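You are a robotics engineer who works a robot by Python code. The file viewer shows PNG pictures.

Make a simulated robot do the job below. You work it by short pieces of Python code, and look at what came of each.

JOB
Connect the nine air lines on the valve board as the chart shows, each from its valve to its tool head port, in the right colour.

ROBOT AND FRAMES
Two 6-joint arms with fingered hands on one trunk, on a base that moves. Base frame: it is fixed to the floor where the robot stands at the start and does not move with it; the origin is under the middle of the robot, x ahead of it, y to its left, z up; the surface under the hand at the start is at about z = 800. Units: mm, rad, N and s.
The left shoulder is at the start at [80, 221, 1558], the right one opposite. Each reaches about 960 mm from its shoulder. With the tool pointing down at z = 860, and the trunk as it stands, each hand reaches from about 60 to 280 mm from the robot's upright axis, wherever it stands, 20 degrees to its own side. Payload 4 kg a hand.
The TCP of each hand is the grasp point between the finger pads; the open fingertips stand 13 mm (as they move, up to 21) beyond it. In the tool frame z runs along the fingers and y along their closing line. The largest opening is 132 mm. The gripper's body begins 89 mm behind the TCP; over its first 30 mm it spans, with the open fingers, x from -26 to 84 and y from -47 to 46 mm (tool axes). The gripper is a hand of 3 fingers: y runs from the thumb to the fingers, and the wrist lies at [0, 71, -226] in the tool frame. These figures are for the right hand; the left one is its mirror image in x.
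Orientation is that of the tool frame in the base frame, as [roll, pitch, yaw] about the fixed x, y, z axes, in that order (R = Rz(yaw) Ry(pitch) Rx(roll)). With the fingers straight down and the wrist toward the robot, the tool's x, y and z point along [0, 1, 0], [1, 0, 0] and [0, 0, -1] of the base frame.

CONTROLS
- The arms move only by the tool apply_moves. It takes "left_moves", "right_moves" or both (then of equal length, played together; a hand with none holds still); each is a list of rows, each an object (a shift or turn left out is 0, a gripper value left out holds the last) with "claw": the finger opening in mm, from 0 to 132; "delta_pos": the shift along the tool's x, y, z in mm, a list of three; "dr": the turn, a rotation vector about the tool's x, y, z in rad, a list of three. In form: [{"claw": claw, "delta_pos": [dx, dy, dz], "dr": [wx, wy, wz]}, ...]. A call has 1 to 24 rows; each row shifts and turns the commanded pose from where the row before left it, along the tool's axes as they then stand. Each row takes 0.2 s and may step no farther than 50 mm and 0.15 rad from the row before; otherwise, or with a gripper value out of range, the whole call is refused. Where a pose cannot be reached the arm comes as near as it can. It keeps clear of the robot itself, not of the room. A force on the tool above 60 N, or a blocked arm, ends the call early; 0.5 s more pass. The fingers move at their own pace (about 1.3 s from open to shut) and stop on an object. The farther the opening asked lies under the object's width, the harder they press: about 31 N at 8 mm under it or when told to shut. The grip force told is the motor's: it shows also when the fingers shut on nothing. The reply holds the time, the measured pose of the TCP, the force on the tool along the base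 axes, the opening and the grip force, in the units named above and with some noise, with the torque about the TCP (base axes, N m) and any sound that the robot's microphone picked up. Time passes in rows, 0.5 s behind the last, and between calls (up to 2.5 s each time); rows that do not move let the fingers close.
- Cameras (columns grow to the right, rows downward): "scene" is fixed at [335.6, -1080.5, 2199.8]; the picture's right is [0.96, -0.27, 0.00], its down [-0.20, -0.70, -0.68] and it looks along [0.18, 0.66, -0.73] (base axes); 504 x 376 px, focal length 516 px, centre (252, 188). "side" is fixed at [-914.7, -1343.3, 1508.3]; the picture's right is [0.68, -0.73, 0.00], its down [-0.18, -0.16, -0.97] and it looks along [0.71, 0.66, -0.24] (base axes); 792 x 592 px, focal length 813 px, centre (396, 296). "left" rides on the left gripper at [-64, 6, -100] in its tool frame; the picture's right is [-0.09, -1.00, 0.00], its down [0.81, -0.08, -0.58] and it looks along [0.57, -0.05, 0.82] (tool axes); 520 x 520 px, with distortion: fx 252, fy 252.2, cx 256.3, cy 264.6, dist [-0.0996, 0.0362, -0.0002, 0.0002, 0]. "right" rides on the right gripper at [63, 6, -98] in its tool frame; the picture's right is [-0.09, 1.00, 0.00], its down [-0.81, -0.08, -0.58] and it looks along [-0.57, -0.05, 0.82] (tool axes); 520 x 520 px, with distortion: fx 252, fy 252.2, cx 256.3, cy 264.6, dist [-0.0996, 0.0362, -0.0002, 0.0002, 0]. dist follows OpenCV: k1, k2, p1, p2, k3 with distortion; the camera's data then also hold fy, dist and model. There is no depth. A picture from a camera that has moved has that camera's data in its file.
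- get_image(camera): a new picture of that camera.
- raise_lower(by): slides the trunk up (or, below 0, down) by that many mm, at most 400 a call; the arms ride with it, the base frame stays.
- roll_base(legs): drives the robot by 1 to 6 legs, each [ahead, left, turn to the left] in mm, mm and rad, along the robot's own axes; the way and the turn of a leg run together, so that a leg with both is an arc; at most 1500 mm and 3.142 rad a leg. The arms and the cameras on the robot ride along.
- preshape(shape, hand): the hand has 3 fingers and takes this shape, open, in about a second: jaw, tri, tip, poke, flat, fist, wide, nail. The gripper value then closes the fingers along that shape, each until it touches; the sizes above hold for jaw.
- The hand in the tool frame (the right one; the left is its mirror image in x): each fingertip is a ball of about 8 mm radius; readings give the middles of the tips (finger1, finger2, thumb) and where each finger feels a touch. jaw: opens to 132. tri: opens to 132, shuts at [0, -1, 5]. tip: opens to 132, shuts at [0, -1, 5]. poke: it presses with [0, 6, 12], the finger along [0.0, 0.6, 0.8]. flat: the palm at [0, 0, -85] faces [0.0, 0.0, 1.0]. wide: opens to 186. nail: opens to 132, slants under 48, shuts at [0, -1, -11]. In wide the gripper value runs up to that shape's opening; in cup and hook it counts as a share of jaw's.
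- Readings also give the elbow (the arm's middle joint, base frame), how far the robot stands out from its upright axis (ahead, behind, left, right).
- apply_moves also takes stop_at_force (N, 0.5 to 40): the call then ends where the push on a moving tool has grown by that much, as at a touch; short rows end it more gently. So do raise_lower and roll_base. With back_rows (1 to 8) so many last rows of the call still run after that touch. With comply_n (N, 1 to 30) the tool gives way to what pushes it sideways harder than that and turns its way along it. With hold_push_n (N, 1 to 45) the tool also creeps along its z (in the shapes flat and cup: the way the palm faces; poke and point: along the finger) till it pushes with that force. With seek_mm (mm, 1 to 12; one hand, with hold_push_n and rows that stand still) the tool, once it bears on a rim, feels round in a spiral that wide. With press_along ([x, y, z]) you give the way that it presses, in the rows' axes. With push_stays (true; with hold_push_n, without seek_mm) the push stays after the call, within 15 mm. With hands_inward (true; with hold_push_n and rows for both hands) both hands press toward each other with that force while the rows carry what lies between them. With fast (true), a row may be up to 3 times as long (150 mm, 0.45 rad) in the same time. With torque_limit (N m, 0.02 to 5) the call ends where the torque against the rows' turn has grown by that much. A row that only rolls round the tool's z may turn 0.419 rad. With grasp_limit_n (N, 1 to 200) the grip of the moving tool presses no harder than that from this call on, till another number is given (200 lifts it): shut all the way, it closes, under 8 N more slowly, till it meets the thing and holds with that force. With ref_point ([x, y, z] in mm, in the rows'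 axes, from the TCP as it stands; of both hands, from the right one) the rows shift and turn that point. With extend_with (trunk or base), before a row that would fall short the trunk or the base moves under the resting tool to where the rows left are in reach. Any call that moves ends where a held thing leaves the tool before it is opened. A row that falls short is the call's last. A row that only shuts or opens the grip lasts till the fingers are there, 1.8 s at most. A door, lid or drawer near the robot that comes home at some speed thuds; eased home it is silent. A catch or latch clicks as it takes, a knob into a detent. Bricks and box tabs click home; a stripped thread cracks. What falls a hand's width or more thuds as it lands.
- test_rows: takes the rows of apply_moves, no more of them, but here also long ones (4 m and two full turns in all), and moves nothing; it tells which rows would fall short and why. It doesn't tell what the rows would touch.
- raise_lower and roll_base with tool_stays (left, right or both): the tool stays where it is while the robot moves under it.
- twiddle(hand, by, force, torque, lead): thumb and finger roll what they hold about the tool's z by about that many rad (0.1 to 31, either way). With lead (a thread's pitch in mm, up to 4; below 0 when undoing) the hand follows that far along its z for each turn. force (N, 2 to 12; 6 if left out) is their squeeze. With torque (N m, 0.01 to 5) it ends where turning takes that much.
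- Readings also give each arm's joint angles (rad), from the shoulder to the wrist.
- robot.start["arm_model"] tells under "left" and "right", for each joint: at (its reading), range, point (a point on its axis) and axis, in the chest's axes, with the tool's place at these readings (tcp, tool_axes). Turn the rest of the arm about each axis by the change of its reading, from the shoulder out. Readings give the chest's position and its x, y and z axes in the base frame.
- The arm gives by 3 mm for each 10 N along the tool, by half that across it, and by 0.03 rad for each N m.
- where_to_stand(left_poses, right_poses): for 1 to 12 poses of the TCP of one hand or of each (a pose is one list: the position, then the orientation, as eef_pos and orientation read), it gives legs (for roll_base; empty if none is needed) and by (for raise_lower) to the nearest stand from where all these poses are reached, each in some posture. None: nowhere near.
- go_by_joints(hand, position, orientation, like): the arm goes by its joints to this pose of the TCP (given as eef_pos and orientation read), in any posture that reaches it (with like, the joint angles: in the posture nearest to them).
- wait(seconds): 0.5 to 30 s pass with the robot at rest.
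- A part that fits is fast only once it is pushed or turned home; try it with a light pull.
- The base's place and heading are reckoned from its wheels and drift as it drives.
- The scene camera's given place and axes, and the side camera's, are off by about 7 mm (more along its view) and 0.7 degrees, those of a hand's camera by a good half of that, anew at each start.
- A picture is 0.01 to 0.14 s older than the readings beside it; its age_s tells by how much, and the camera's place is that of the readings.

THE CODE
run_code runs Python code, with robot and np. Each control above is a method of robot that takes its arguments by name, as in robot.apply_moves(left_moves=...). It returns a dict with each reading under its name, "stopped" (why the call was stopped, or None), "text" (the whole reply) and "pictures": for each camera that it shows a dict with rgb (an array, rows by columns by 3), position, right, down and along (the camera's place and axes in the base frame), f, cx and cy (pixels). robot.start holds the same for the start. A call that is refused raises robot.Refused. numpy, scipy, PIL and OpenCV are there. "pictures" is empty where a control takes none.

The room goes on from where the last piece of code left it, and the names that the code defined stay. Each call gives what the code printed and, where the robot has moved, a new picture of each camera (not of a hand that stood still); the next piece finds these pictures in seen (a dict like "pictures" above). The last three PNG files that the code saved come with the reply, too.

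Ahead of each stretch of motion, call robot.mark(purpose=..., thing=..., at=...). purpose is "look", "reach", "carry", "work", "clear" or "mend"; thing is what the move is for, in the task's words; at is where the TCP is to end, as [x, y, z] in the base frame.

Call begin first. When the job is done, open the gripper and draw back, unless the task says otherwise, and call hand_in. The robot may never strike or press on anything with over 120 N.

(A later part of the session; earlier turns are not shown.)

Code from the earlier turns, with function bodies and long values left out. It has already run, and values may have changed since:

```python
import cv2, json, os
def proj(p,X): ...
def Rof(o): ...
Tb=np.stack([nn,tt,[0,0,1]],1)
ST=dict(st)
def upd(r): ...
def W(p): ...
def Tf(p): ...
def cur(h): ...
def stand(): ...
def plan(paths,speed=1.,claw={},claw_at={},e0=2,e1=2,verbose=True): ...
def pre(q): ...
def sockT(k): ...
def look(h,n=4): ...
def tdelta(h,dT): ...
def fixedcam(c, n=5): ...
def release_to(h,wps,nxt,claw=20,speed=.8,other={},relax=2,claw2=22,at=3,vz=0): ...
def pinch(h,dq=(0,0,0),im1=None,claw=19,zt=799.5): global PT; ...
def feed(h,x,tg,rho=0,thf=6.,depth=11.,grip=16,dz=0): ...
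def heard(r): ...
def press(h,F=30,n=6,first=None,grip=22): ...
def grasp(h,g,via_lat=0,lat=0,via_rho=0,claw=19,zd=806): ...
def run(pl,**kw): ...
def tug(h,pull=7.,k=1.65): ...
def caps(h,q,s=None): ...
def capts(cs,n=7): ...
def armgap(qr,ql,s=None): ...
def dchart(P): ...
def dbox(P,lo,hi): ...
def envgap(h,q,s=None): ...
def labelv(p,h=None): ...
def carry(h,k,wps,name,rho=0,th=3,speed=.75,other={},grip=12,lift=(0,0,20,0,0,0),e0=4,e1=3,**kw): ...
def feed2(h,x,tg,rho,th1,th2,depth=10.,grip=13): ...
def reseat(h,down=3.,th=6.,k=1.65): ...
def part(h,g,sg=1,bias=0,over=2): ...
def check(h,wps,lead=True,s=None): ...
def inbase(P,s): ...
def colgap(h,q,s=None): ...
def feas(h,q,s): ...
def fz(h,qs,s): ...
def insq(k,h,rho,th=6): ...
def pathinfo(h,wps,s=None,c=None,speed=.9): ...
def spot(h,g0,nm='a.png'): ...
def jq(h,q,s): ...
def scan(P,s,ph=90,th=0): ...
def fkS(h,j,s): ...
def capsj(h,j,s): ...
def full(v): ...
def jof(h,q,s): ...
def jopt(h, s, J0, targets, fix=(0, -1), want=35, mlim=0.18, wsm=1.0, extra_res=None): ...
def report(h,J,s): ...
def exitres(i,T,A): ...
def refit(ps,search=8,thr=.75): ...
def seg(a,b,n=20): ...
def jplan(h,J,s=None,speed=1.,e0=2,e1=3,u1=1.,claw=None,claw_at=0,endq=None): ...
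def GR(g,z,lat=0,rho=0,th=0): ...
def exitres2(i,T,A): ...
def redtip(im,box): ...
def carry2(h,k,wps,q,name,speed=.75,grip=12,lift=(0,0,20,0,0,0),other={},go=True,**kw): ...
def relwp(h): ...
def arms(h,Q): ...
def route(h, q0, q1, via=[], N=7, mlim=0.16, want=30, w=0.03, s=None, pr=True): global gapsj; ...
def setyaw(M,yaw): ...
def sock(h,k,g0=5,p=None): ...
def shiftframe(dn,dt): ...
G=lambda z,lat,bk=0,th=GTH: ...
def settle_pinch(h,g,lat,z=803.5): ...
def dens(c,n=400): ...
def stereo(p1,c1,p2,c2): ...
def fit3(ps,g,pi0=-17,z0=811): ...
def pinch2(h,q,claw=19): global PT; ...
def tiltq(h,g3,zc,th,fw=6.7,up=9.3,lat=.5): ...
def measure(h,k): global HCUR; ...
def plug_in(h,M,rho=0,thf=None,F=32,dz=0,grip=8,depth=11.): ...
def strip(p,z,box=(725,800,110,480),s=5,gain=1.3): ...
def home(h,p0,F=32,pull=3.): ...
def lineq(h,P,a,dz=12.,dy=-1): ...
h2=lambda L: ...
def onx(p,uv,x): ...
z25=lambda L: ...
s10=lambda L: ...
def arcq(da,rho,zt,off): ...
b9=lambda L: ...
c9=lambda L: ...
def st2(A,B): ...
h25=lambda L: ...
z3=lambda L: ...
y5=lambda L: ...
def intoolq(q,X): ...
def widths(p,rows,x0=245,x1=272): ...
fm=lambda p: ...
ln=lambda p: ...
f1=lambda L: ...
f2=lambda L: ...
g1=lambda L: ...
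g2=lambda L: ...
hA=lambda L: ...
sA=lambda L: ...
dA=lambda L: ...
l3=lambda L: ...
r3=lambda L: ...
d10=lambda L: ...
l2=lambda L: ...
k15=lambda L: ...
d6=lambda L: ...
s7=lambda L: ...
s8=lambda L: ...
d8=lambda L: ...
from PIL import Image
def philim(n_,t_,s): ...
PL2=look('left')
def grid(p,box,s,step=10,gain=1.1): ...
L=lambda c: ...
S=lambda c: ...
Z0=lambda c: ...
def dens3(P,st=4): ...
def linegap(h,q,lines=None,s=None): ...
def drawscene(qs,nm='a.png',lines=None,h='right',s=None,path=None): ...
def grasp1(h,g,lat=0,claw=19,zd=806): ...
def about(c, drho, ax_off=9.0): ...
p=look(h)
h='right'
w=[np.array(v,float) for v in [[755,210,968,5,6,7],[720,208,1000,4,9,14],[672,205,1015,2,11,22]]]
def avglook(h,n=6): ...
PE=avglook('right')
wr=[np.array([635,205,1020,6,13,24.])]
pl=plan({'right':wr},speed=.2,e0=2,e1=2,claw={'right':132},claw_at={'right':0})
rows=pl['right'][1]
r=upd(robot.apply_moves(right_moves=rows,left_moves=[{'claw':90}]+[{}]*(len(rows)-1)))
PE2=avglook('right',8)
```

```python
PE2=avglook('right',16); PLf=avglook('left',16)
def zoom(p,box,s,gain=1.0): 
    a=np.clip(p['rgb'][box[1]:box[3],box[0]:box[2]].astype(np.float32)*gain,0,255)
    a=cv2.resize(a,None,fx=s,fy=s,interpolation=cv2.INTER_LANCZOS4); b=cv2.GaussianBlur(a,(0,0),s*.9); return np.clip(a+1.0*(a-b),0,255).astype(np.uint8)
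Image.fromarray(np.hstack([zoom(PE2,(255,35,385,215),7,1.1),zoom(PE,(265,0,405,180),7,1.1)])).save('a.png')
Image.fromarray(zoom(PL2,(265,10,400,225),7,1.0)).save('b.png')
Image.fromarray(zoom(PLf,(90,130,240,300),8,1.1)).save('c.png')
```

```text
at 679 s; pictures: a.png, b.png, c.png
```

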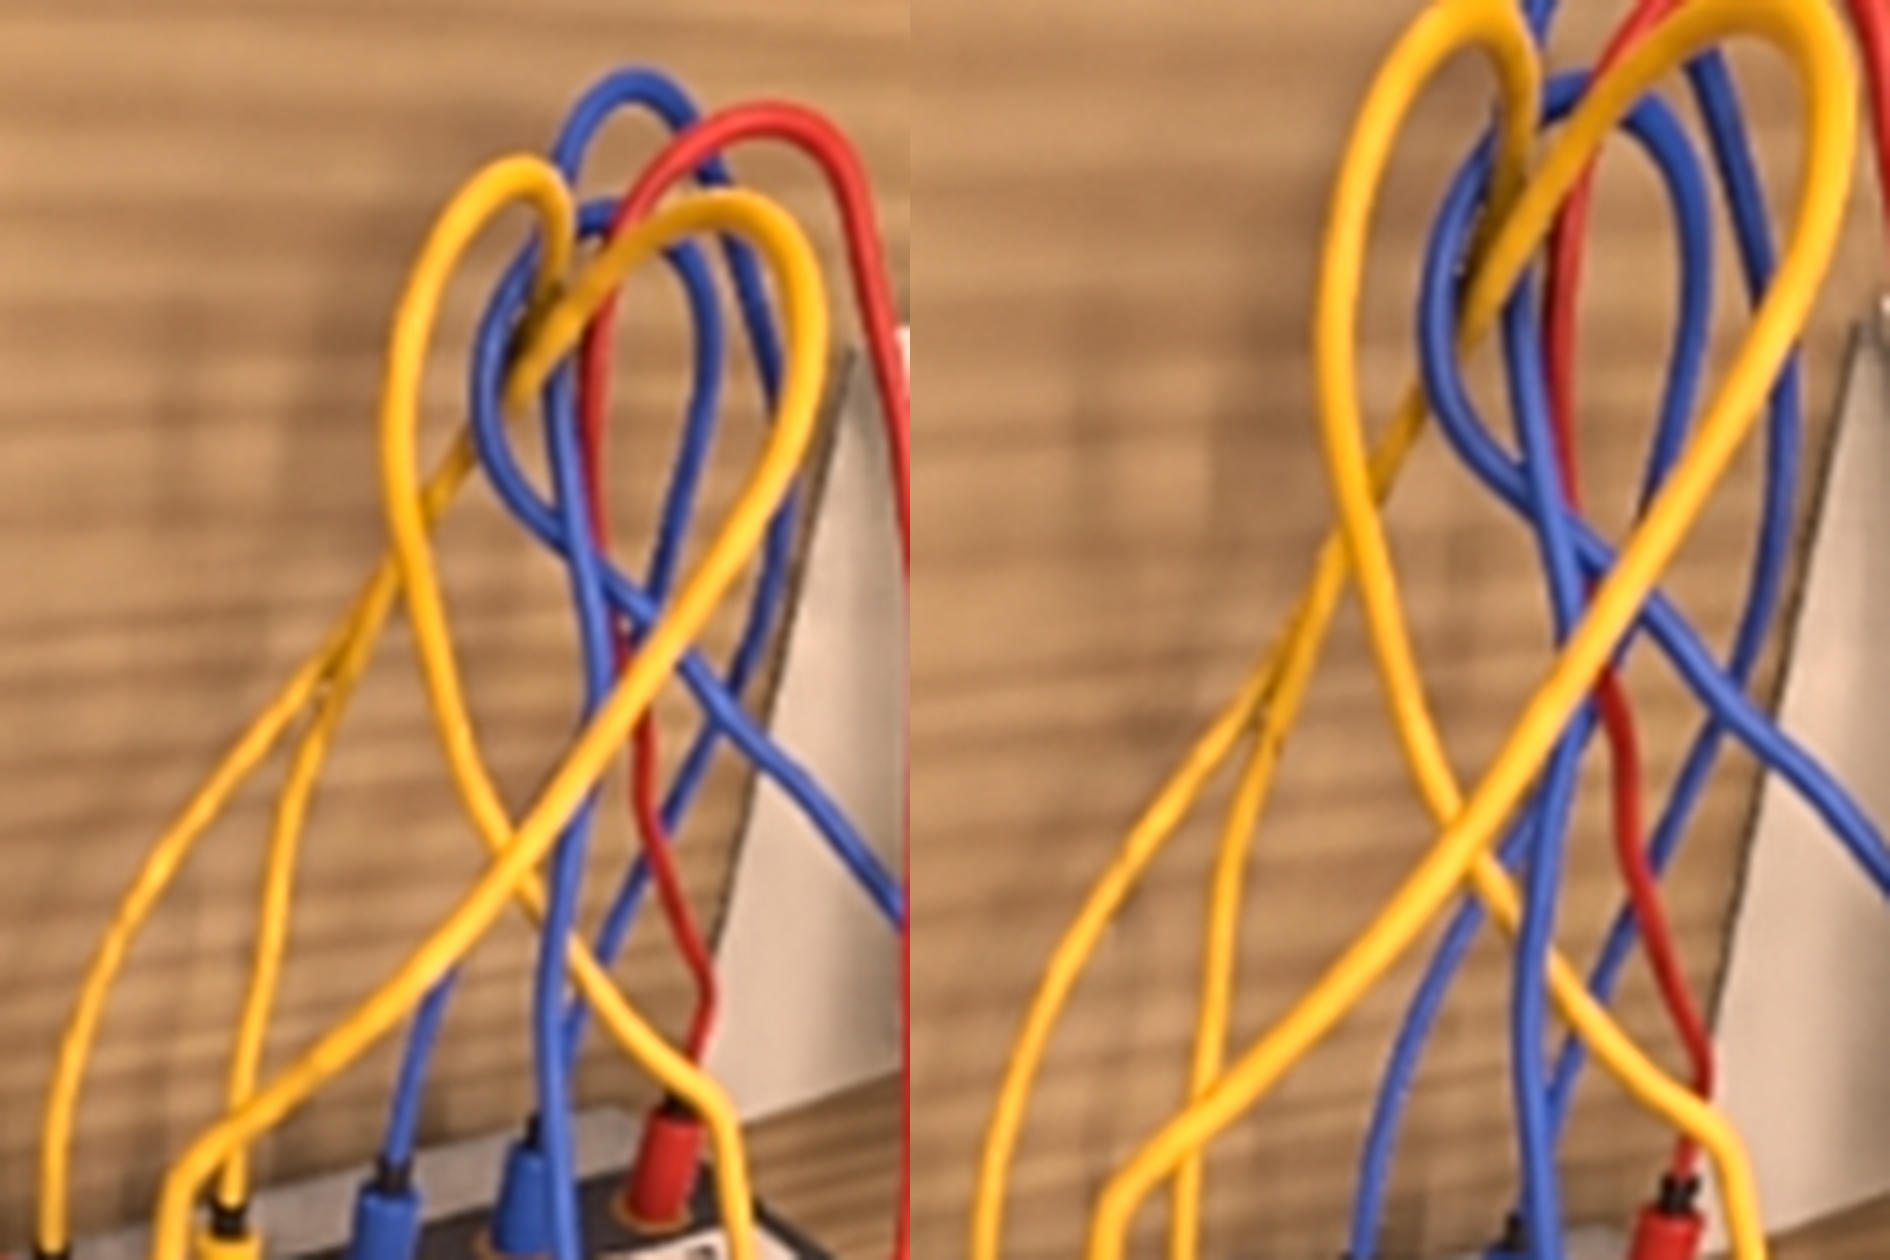

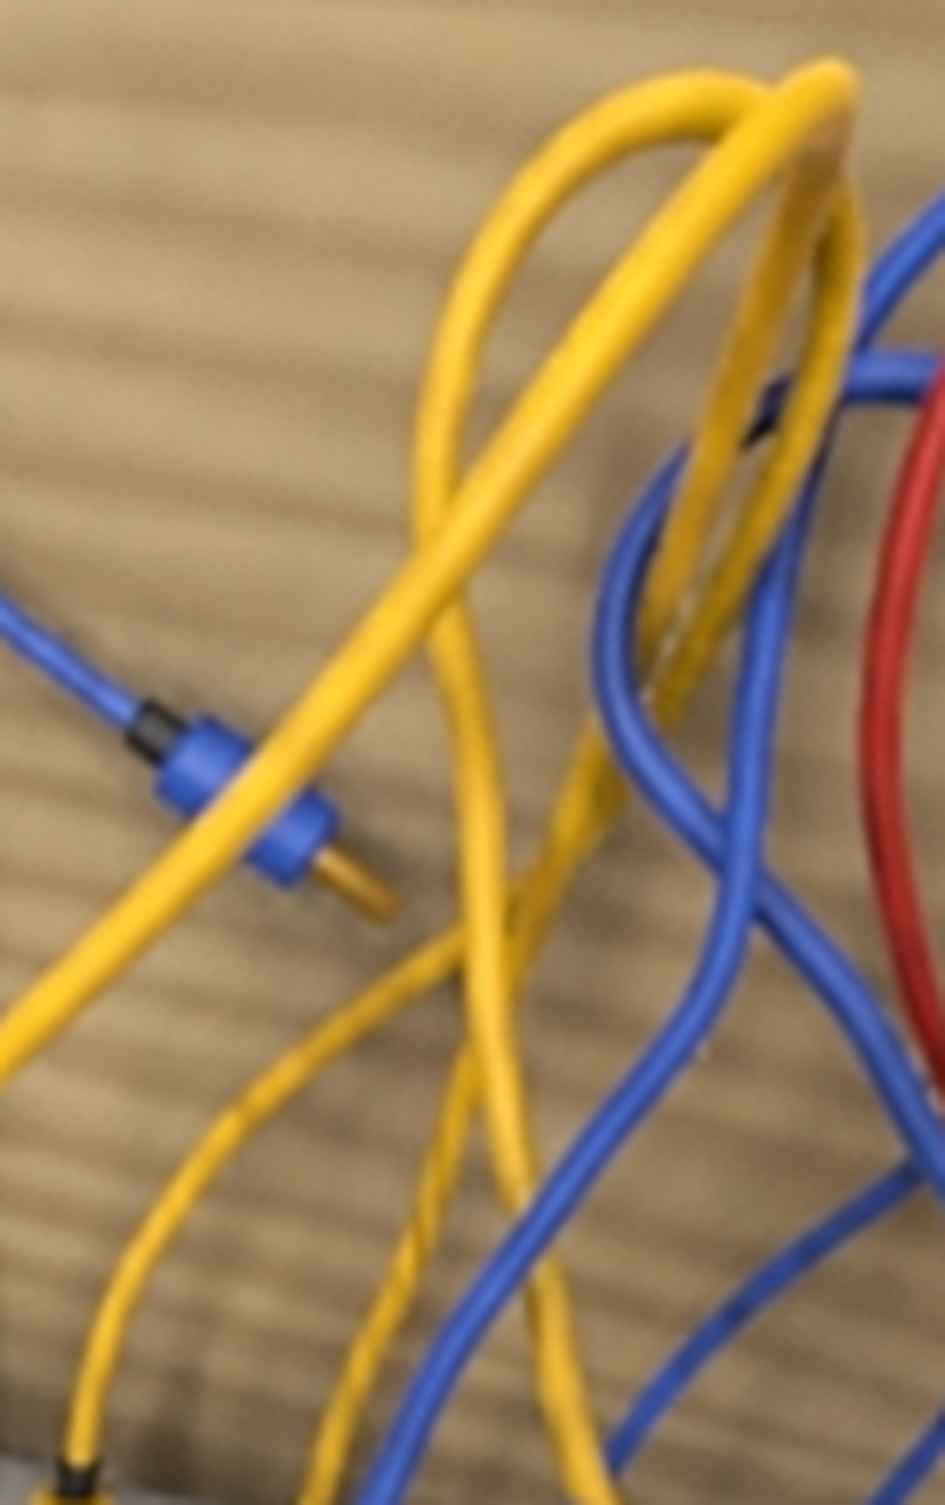

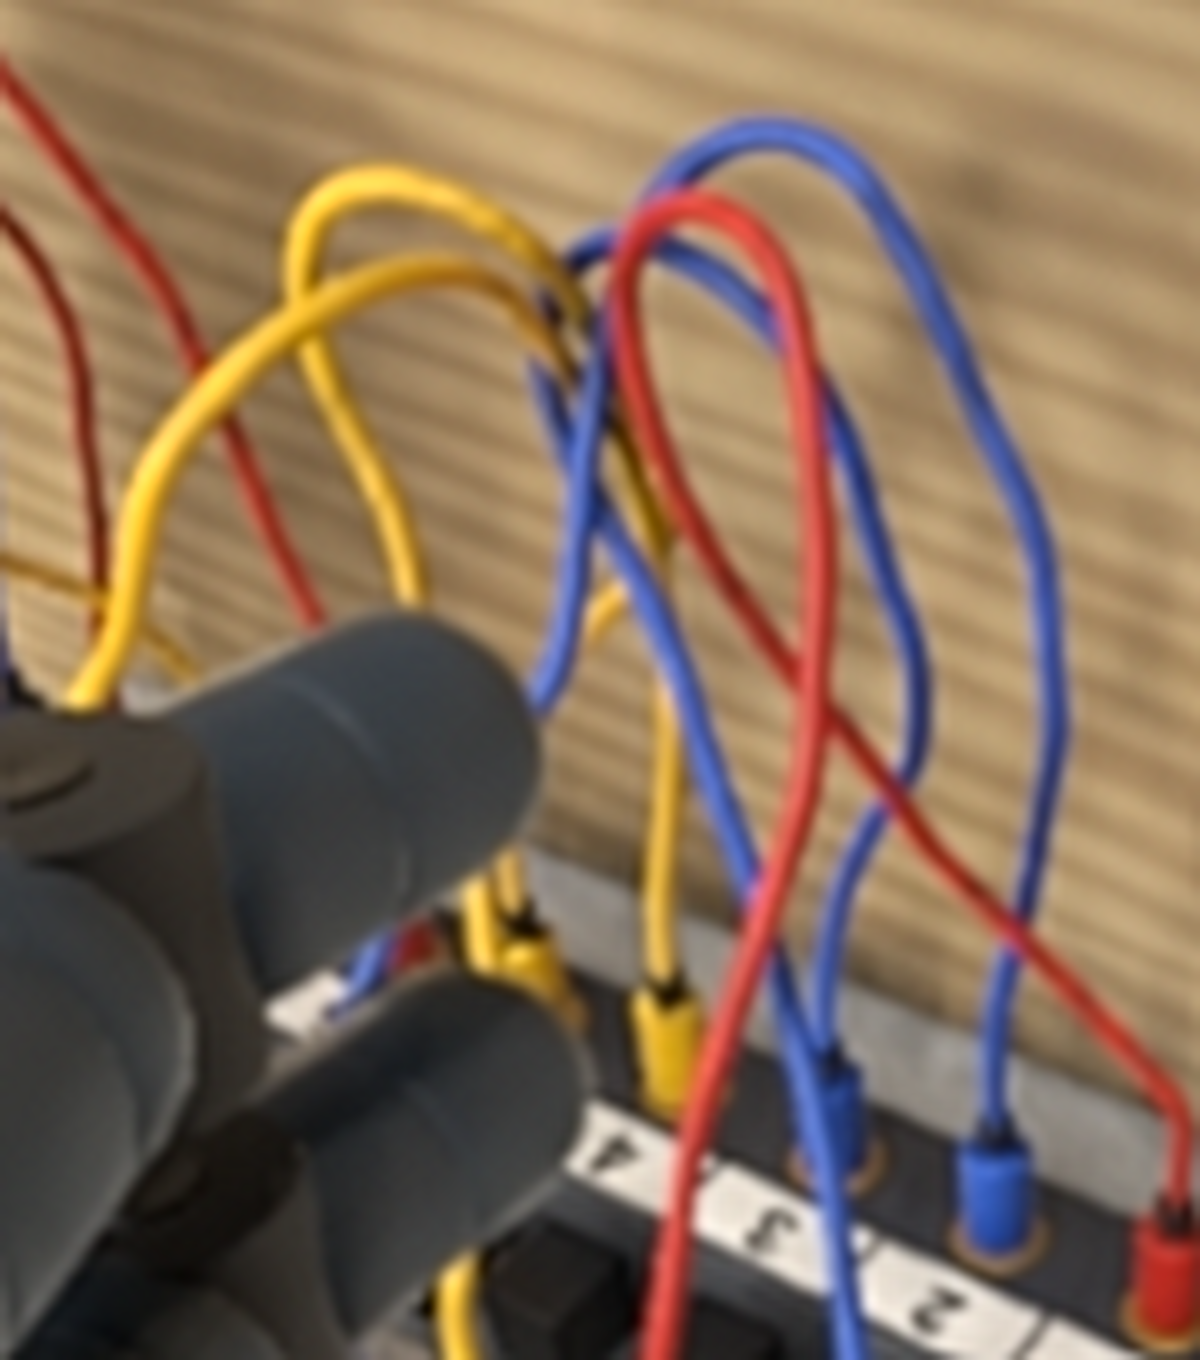

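```python
PS=fixedcam('scene',16); PD=fixedcam('side',16)
Image.fromarray(np.vstack([zoom(PS,(232,160,302,205),20,1.0),zoom(PD,(378,300,448,345),20,1.0)])).save('a.png')
def tile(p,k,half=19,s=5,gain=1.4):
    uv=proj(p,W(sockT(k)+[-10,0,0])[None])[0]; u,v=int(round(uv[0])),int(round(uv[1]))
    im=zoom(p,(u-half,v-half,u+half,v+half),s,gain).copy(); cv2.putText(im,k,(3,16),0,.6,(255,255,255),2); return im
rowsI=[np.hstack([tile(PE2,'u%d'%i) if i>1 else tile(PE,'u1') for i in range(1,10)]),np.hstack([tile(PE2,'v%d'%i) for i in range(1,10)]),np.hstack([tile(PE,'v%d'%i) for i in range(1,10)])]
Image.fromarray(np.vstack(rowsI)).save('b.png')
Image.fromarray(np.hstack([zoom(PS,(282,140,312,242),12,1.0),cv2.resize(zoom(PD,(415,278,505,360),12,1.0),(1343,1224))])).save('c.png')
```

```text
at 679 s; pictures: a.png, b.png, c.png
```

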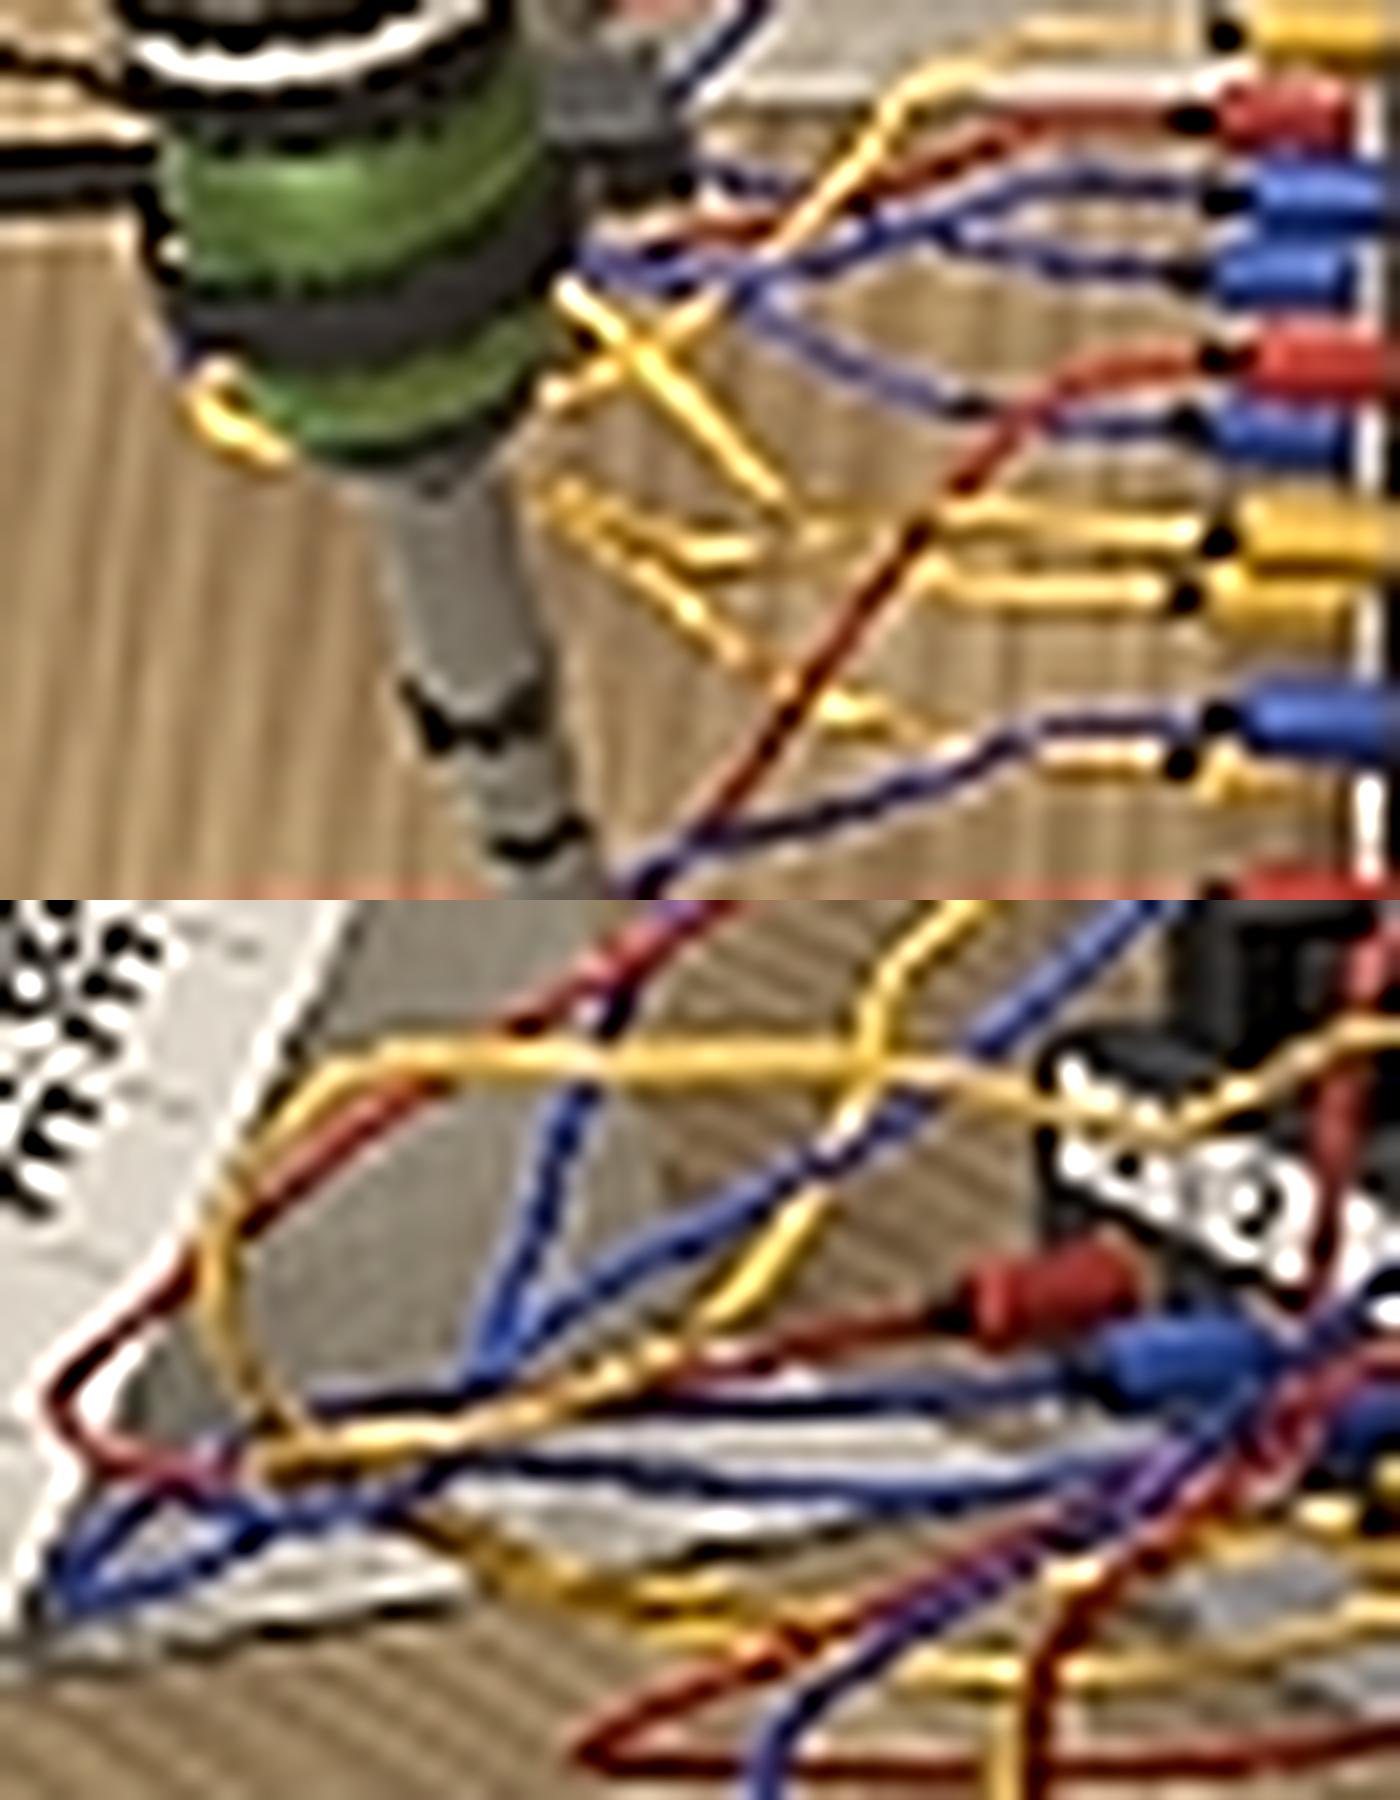

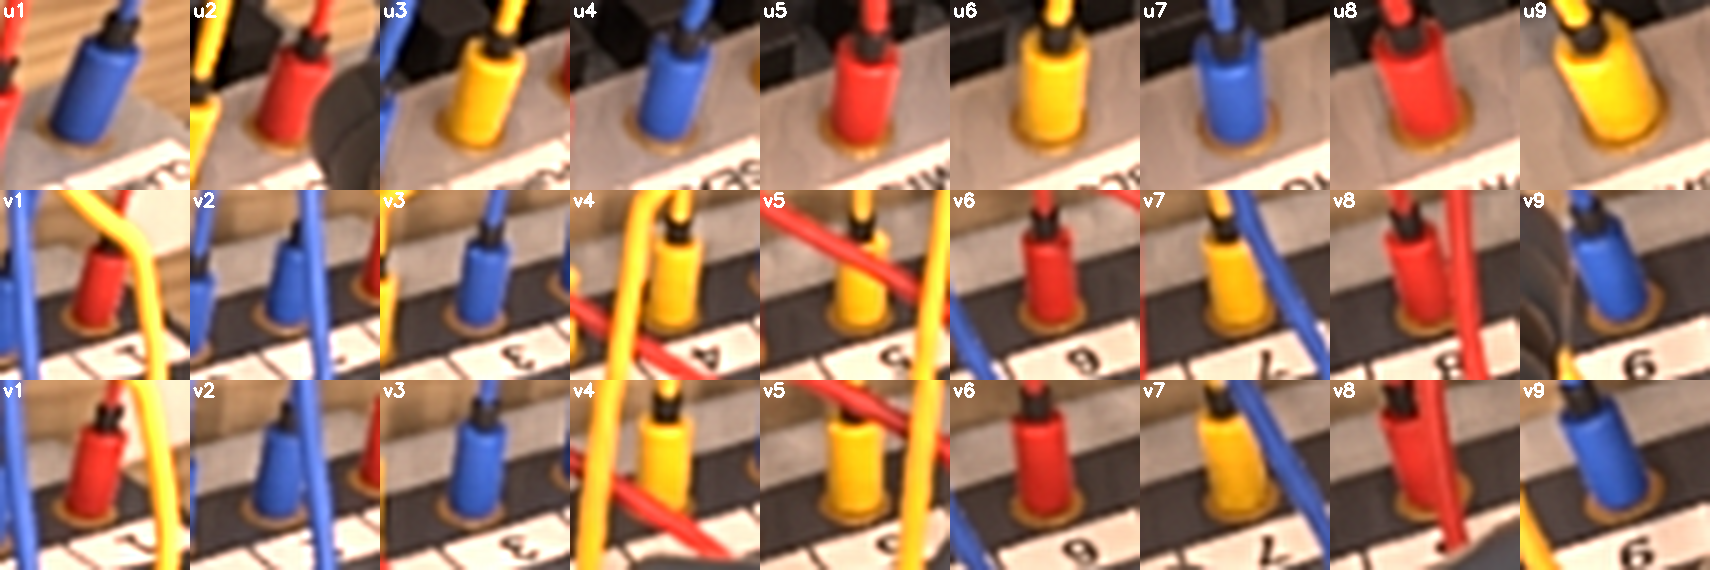

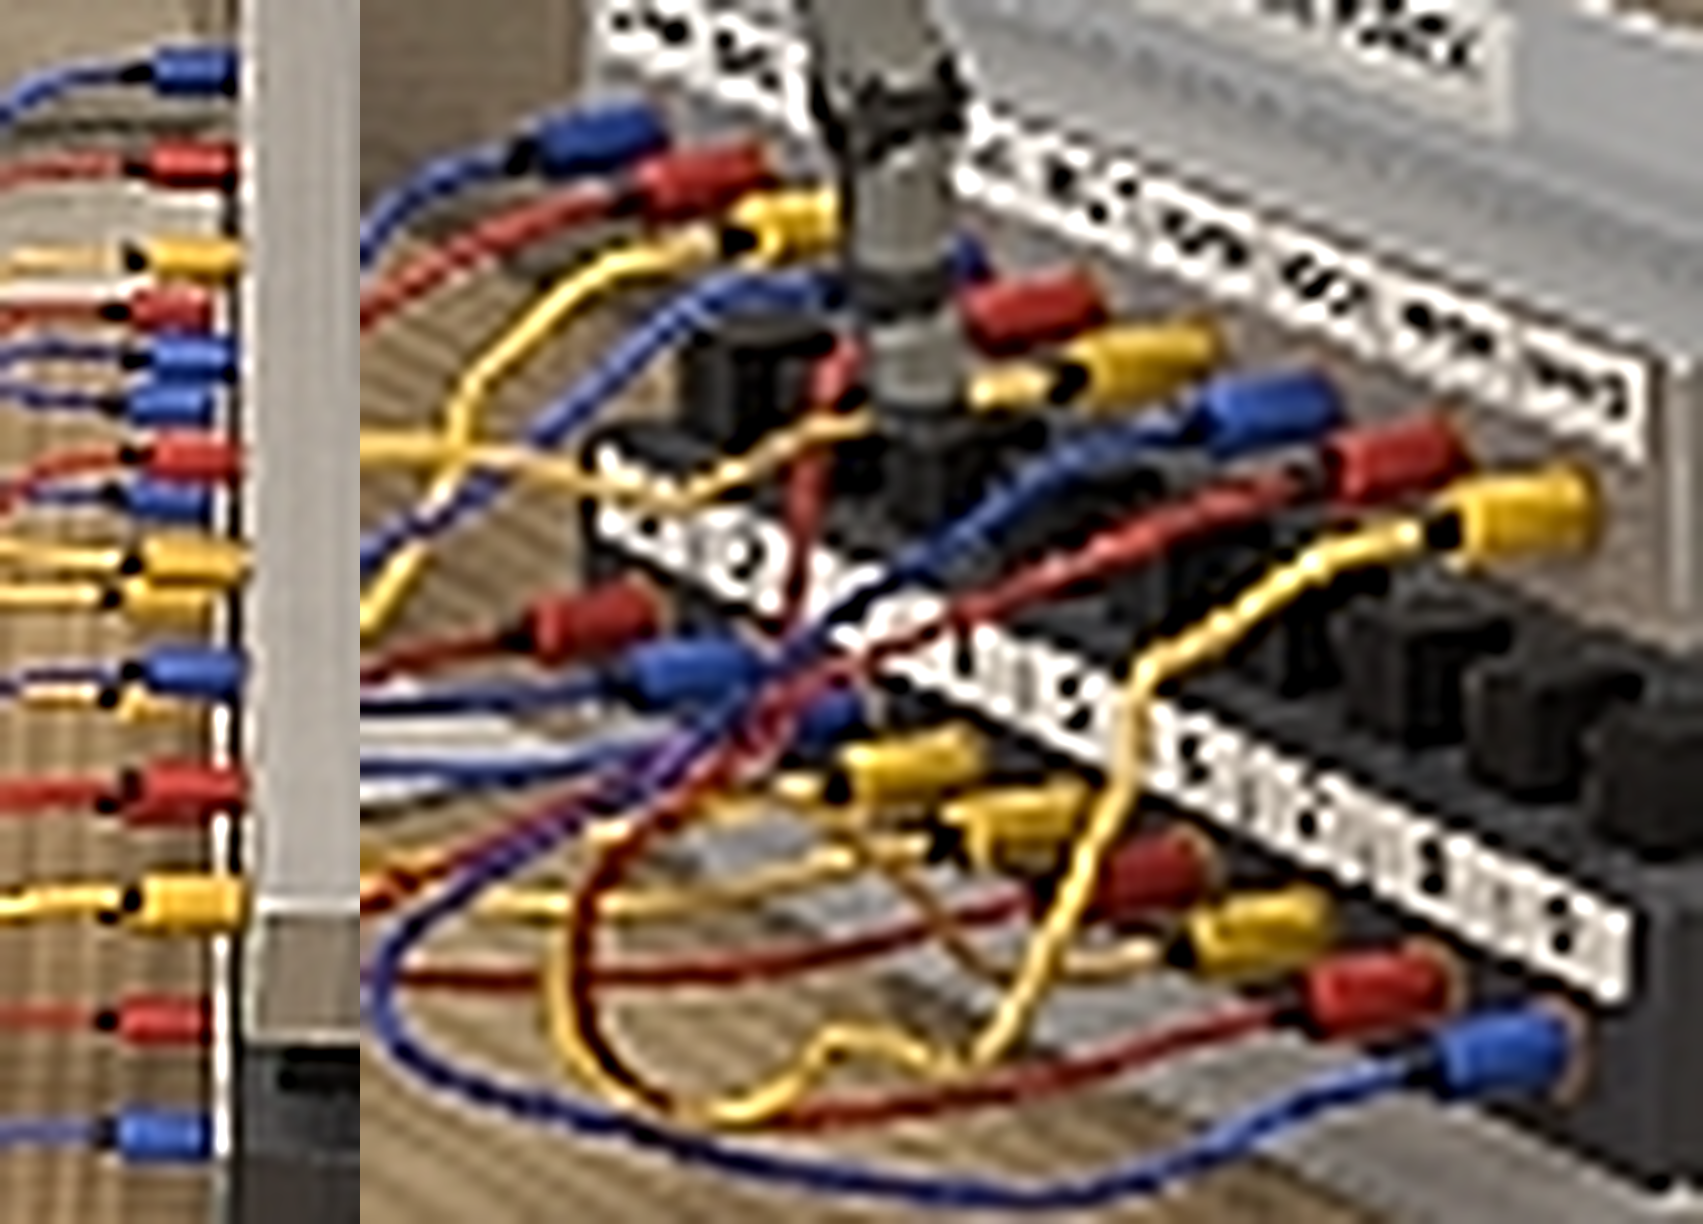

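```python
wr=[np.array([530,90,1015,22,12,27.])]
Q=pathinfo('right',wr,speed=.6); F=np.array([feas('right',q,stand()) for q in Q],float); print(arms('right',Q))
if F[:,0].min()>=.08 and F[:,2].min()>=25:
    robot.mark(purpose='clear',thing='valve board',at=W(wr[-1][:3]).tolist())
    r=run(plan({'right':wr},speed=.6,e0=2,e1=3)); print(cur('right').round(1),r['right_wrist_force'],r['left_wrist_force'],r['stopped'],heard(r))
PS=fixedcam('scene',6); PD=fixedcam('side',6)
Image.fromarray(np.hstack([zoom(PS,(215,60,350,265),5,1.0),cv2.resize(zoom(PD,(300,220,550,400),5,1.0),(1424,1025))])).save('a.png')
s0_=robot.start['pictures']['scene']['rgb']; s1_=robot.get_image(camera='scene')['pictures']['scene']['rgb']
Image.fromarray(np.hstack([s0_,s1_])).resize((2016,752),Image.LANCZOS).save('b.png')
s0_=robot.start['pictures']['side']['rgb']; s1_=robot.get_image(camera='side')['pictures']['side']['rgb']
Image.fromarray(np.hstack([s0_,s1_])).save('c.png')
```

```text
margin [0.25, 0.27, 0.3, 0.34, 0.37, 0.4, 0.39, 0.38]
env [148, 158, 174, 189, 205, 222, 234, 240]
col [114, 108, 100, 91, 83, 73, 65, 62]
(215, 'elbow', 'elbow')
right rows 9 margins [0.25, 0.27, 0.3, 0.33, 0.36, 0.39, 0.4, 0.39, 0.38]
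[ 531.    89.5 1014.5   22.1   12.1   27.1] [0.5, 1.2, 0.4] [0.3, 0.3, -0.1] None []
at 681 s; pictures: scene, right, side, c.png
```

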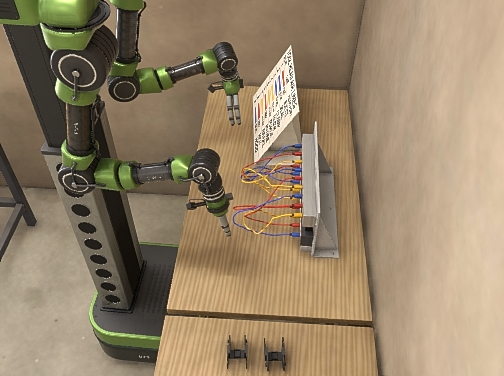

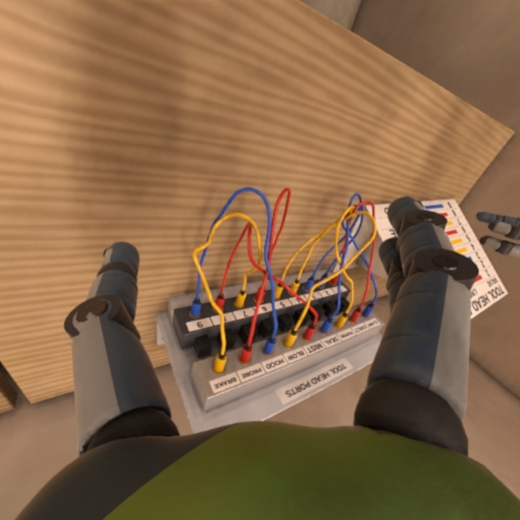

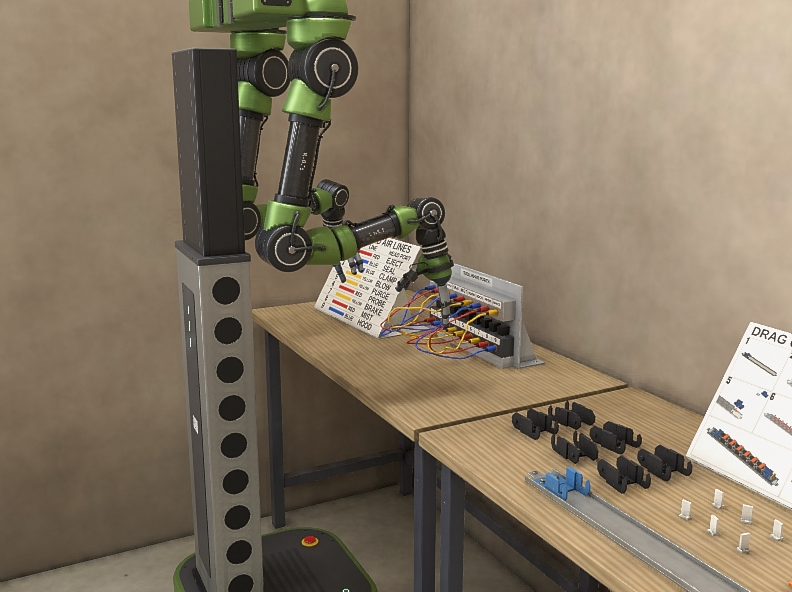

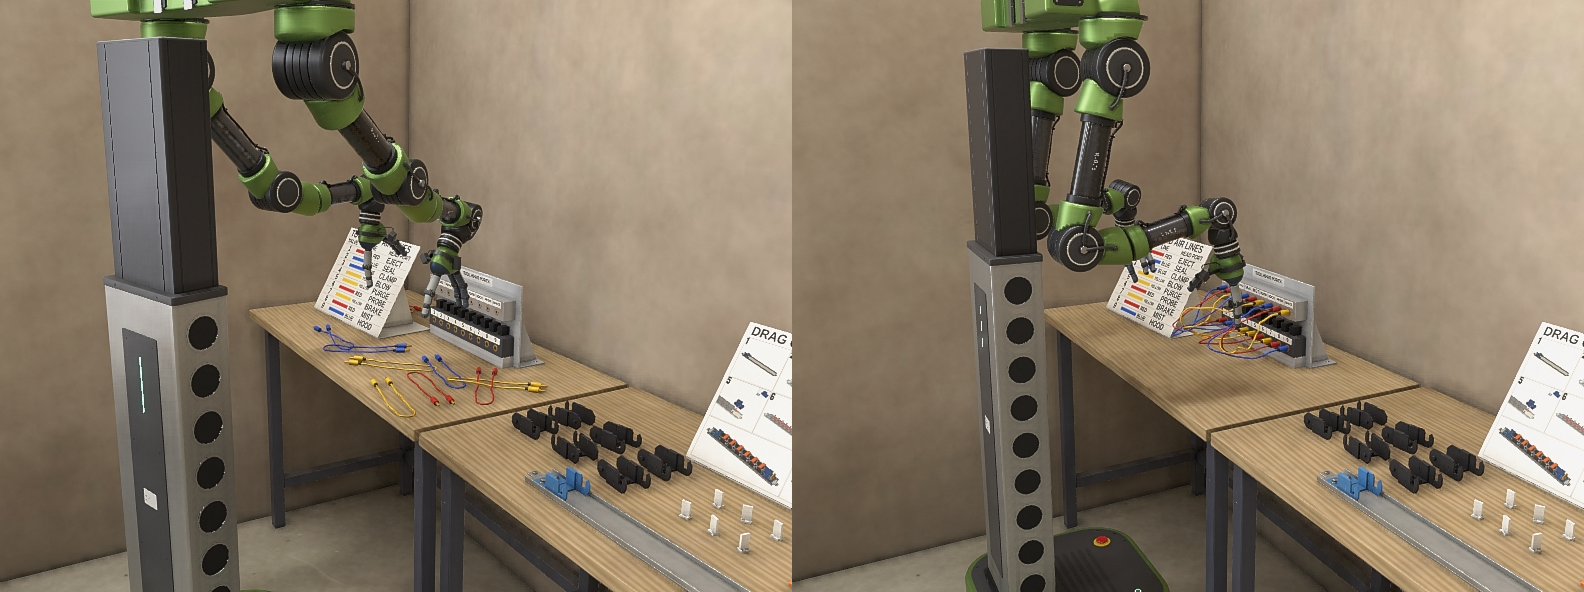

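```python
PE3=avglook('right',12)
Image.fromarray(np.rot90(zoom(PE3,(160,175,400,410),6,1.25),2)).save('a.png')
print([Tf(np.array(ST['right_eef_pos'])+Rof(ST['right_orientation'])@np.array(t_)).round(0).tolist() for t_ in ST['right_fingertips']],ST.get('right_touch'),ST.get('left_touch'))
```

```text
[[493.0, 150.0, 1042.0], [516.0, 157.0, 1046.0], [554.0, 30.0, 976.0]] [None, None, [0.8, -34.8, -13.8]] [[-12.6, 5.1, -9.6], [10.4, 6.0, -8.3], [-0.2, -5.9, -11.0]]
at 681 s; pictures: a.png
```

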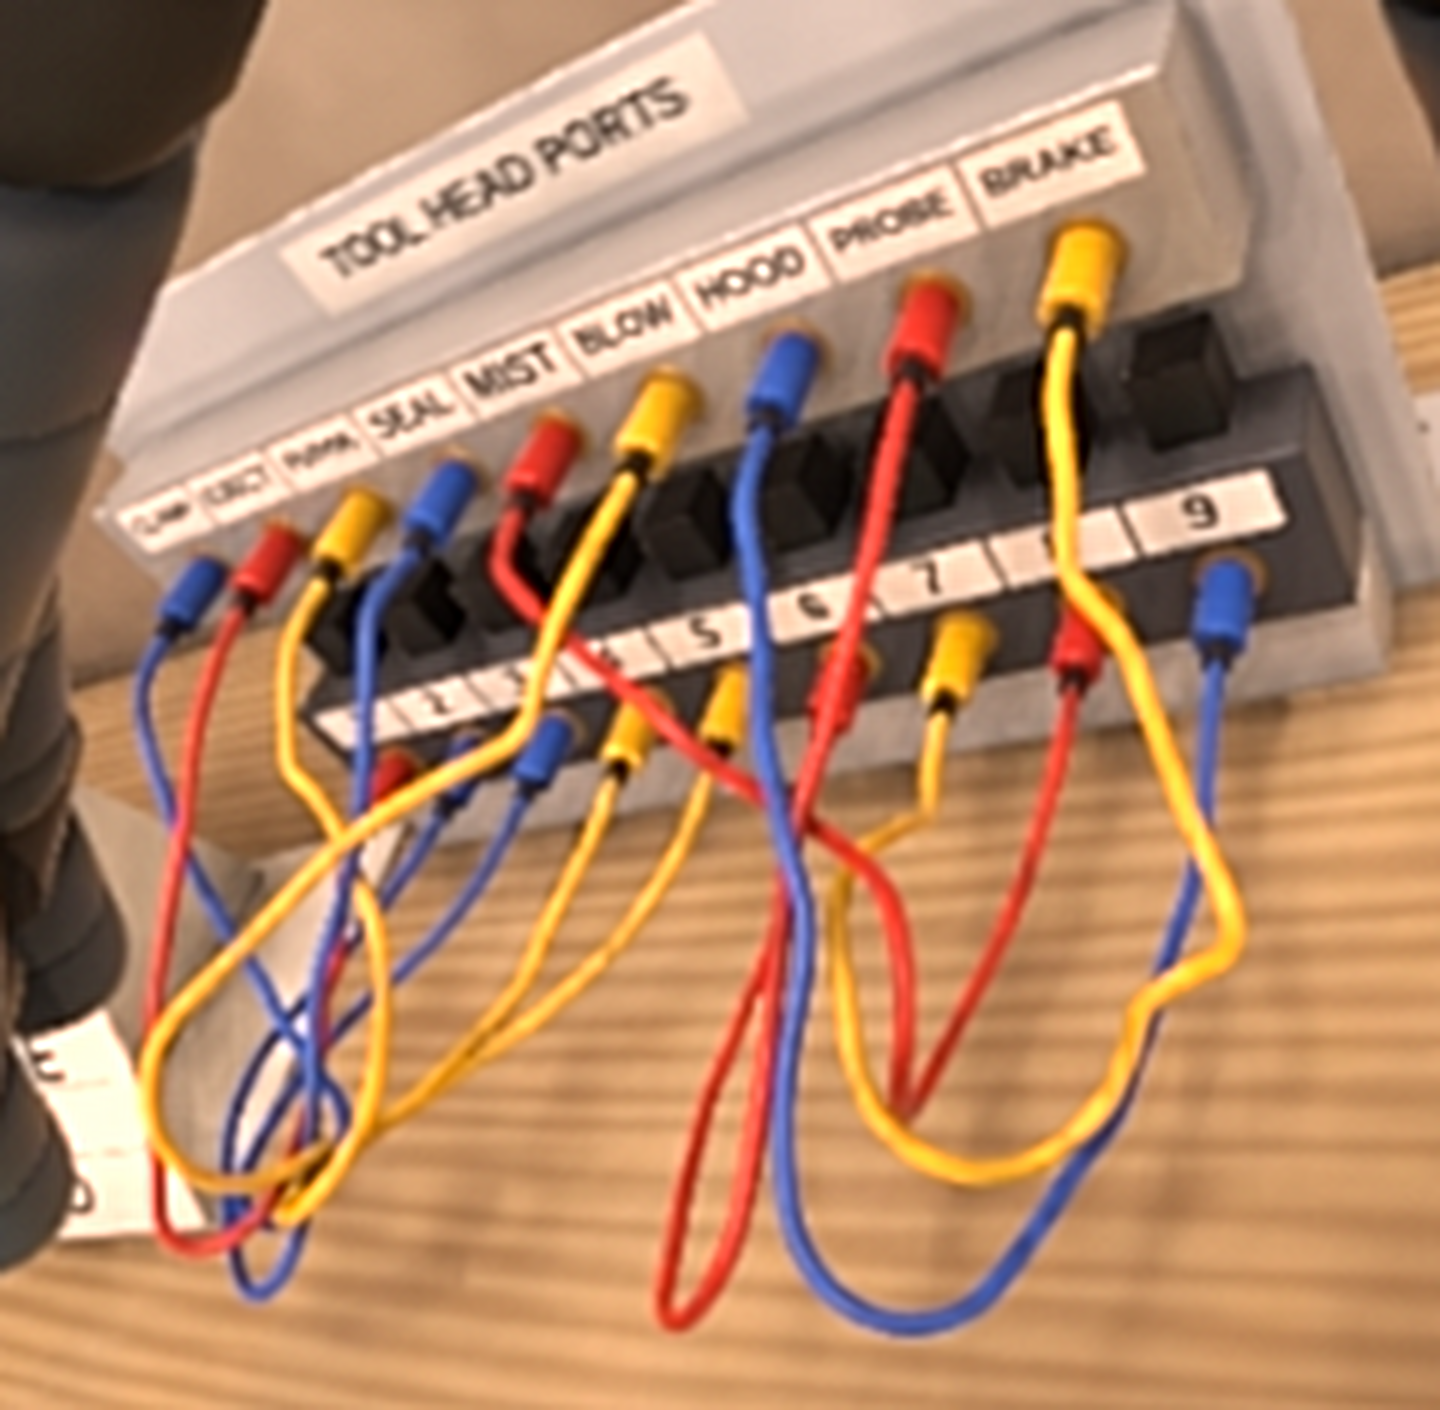

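Request:
hand_in()

```text
Handed in.
```

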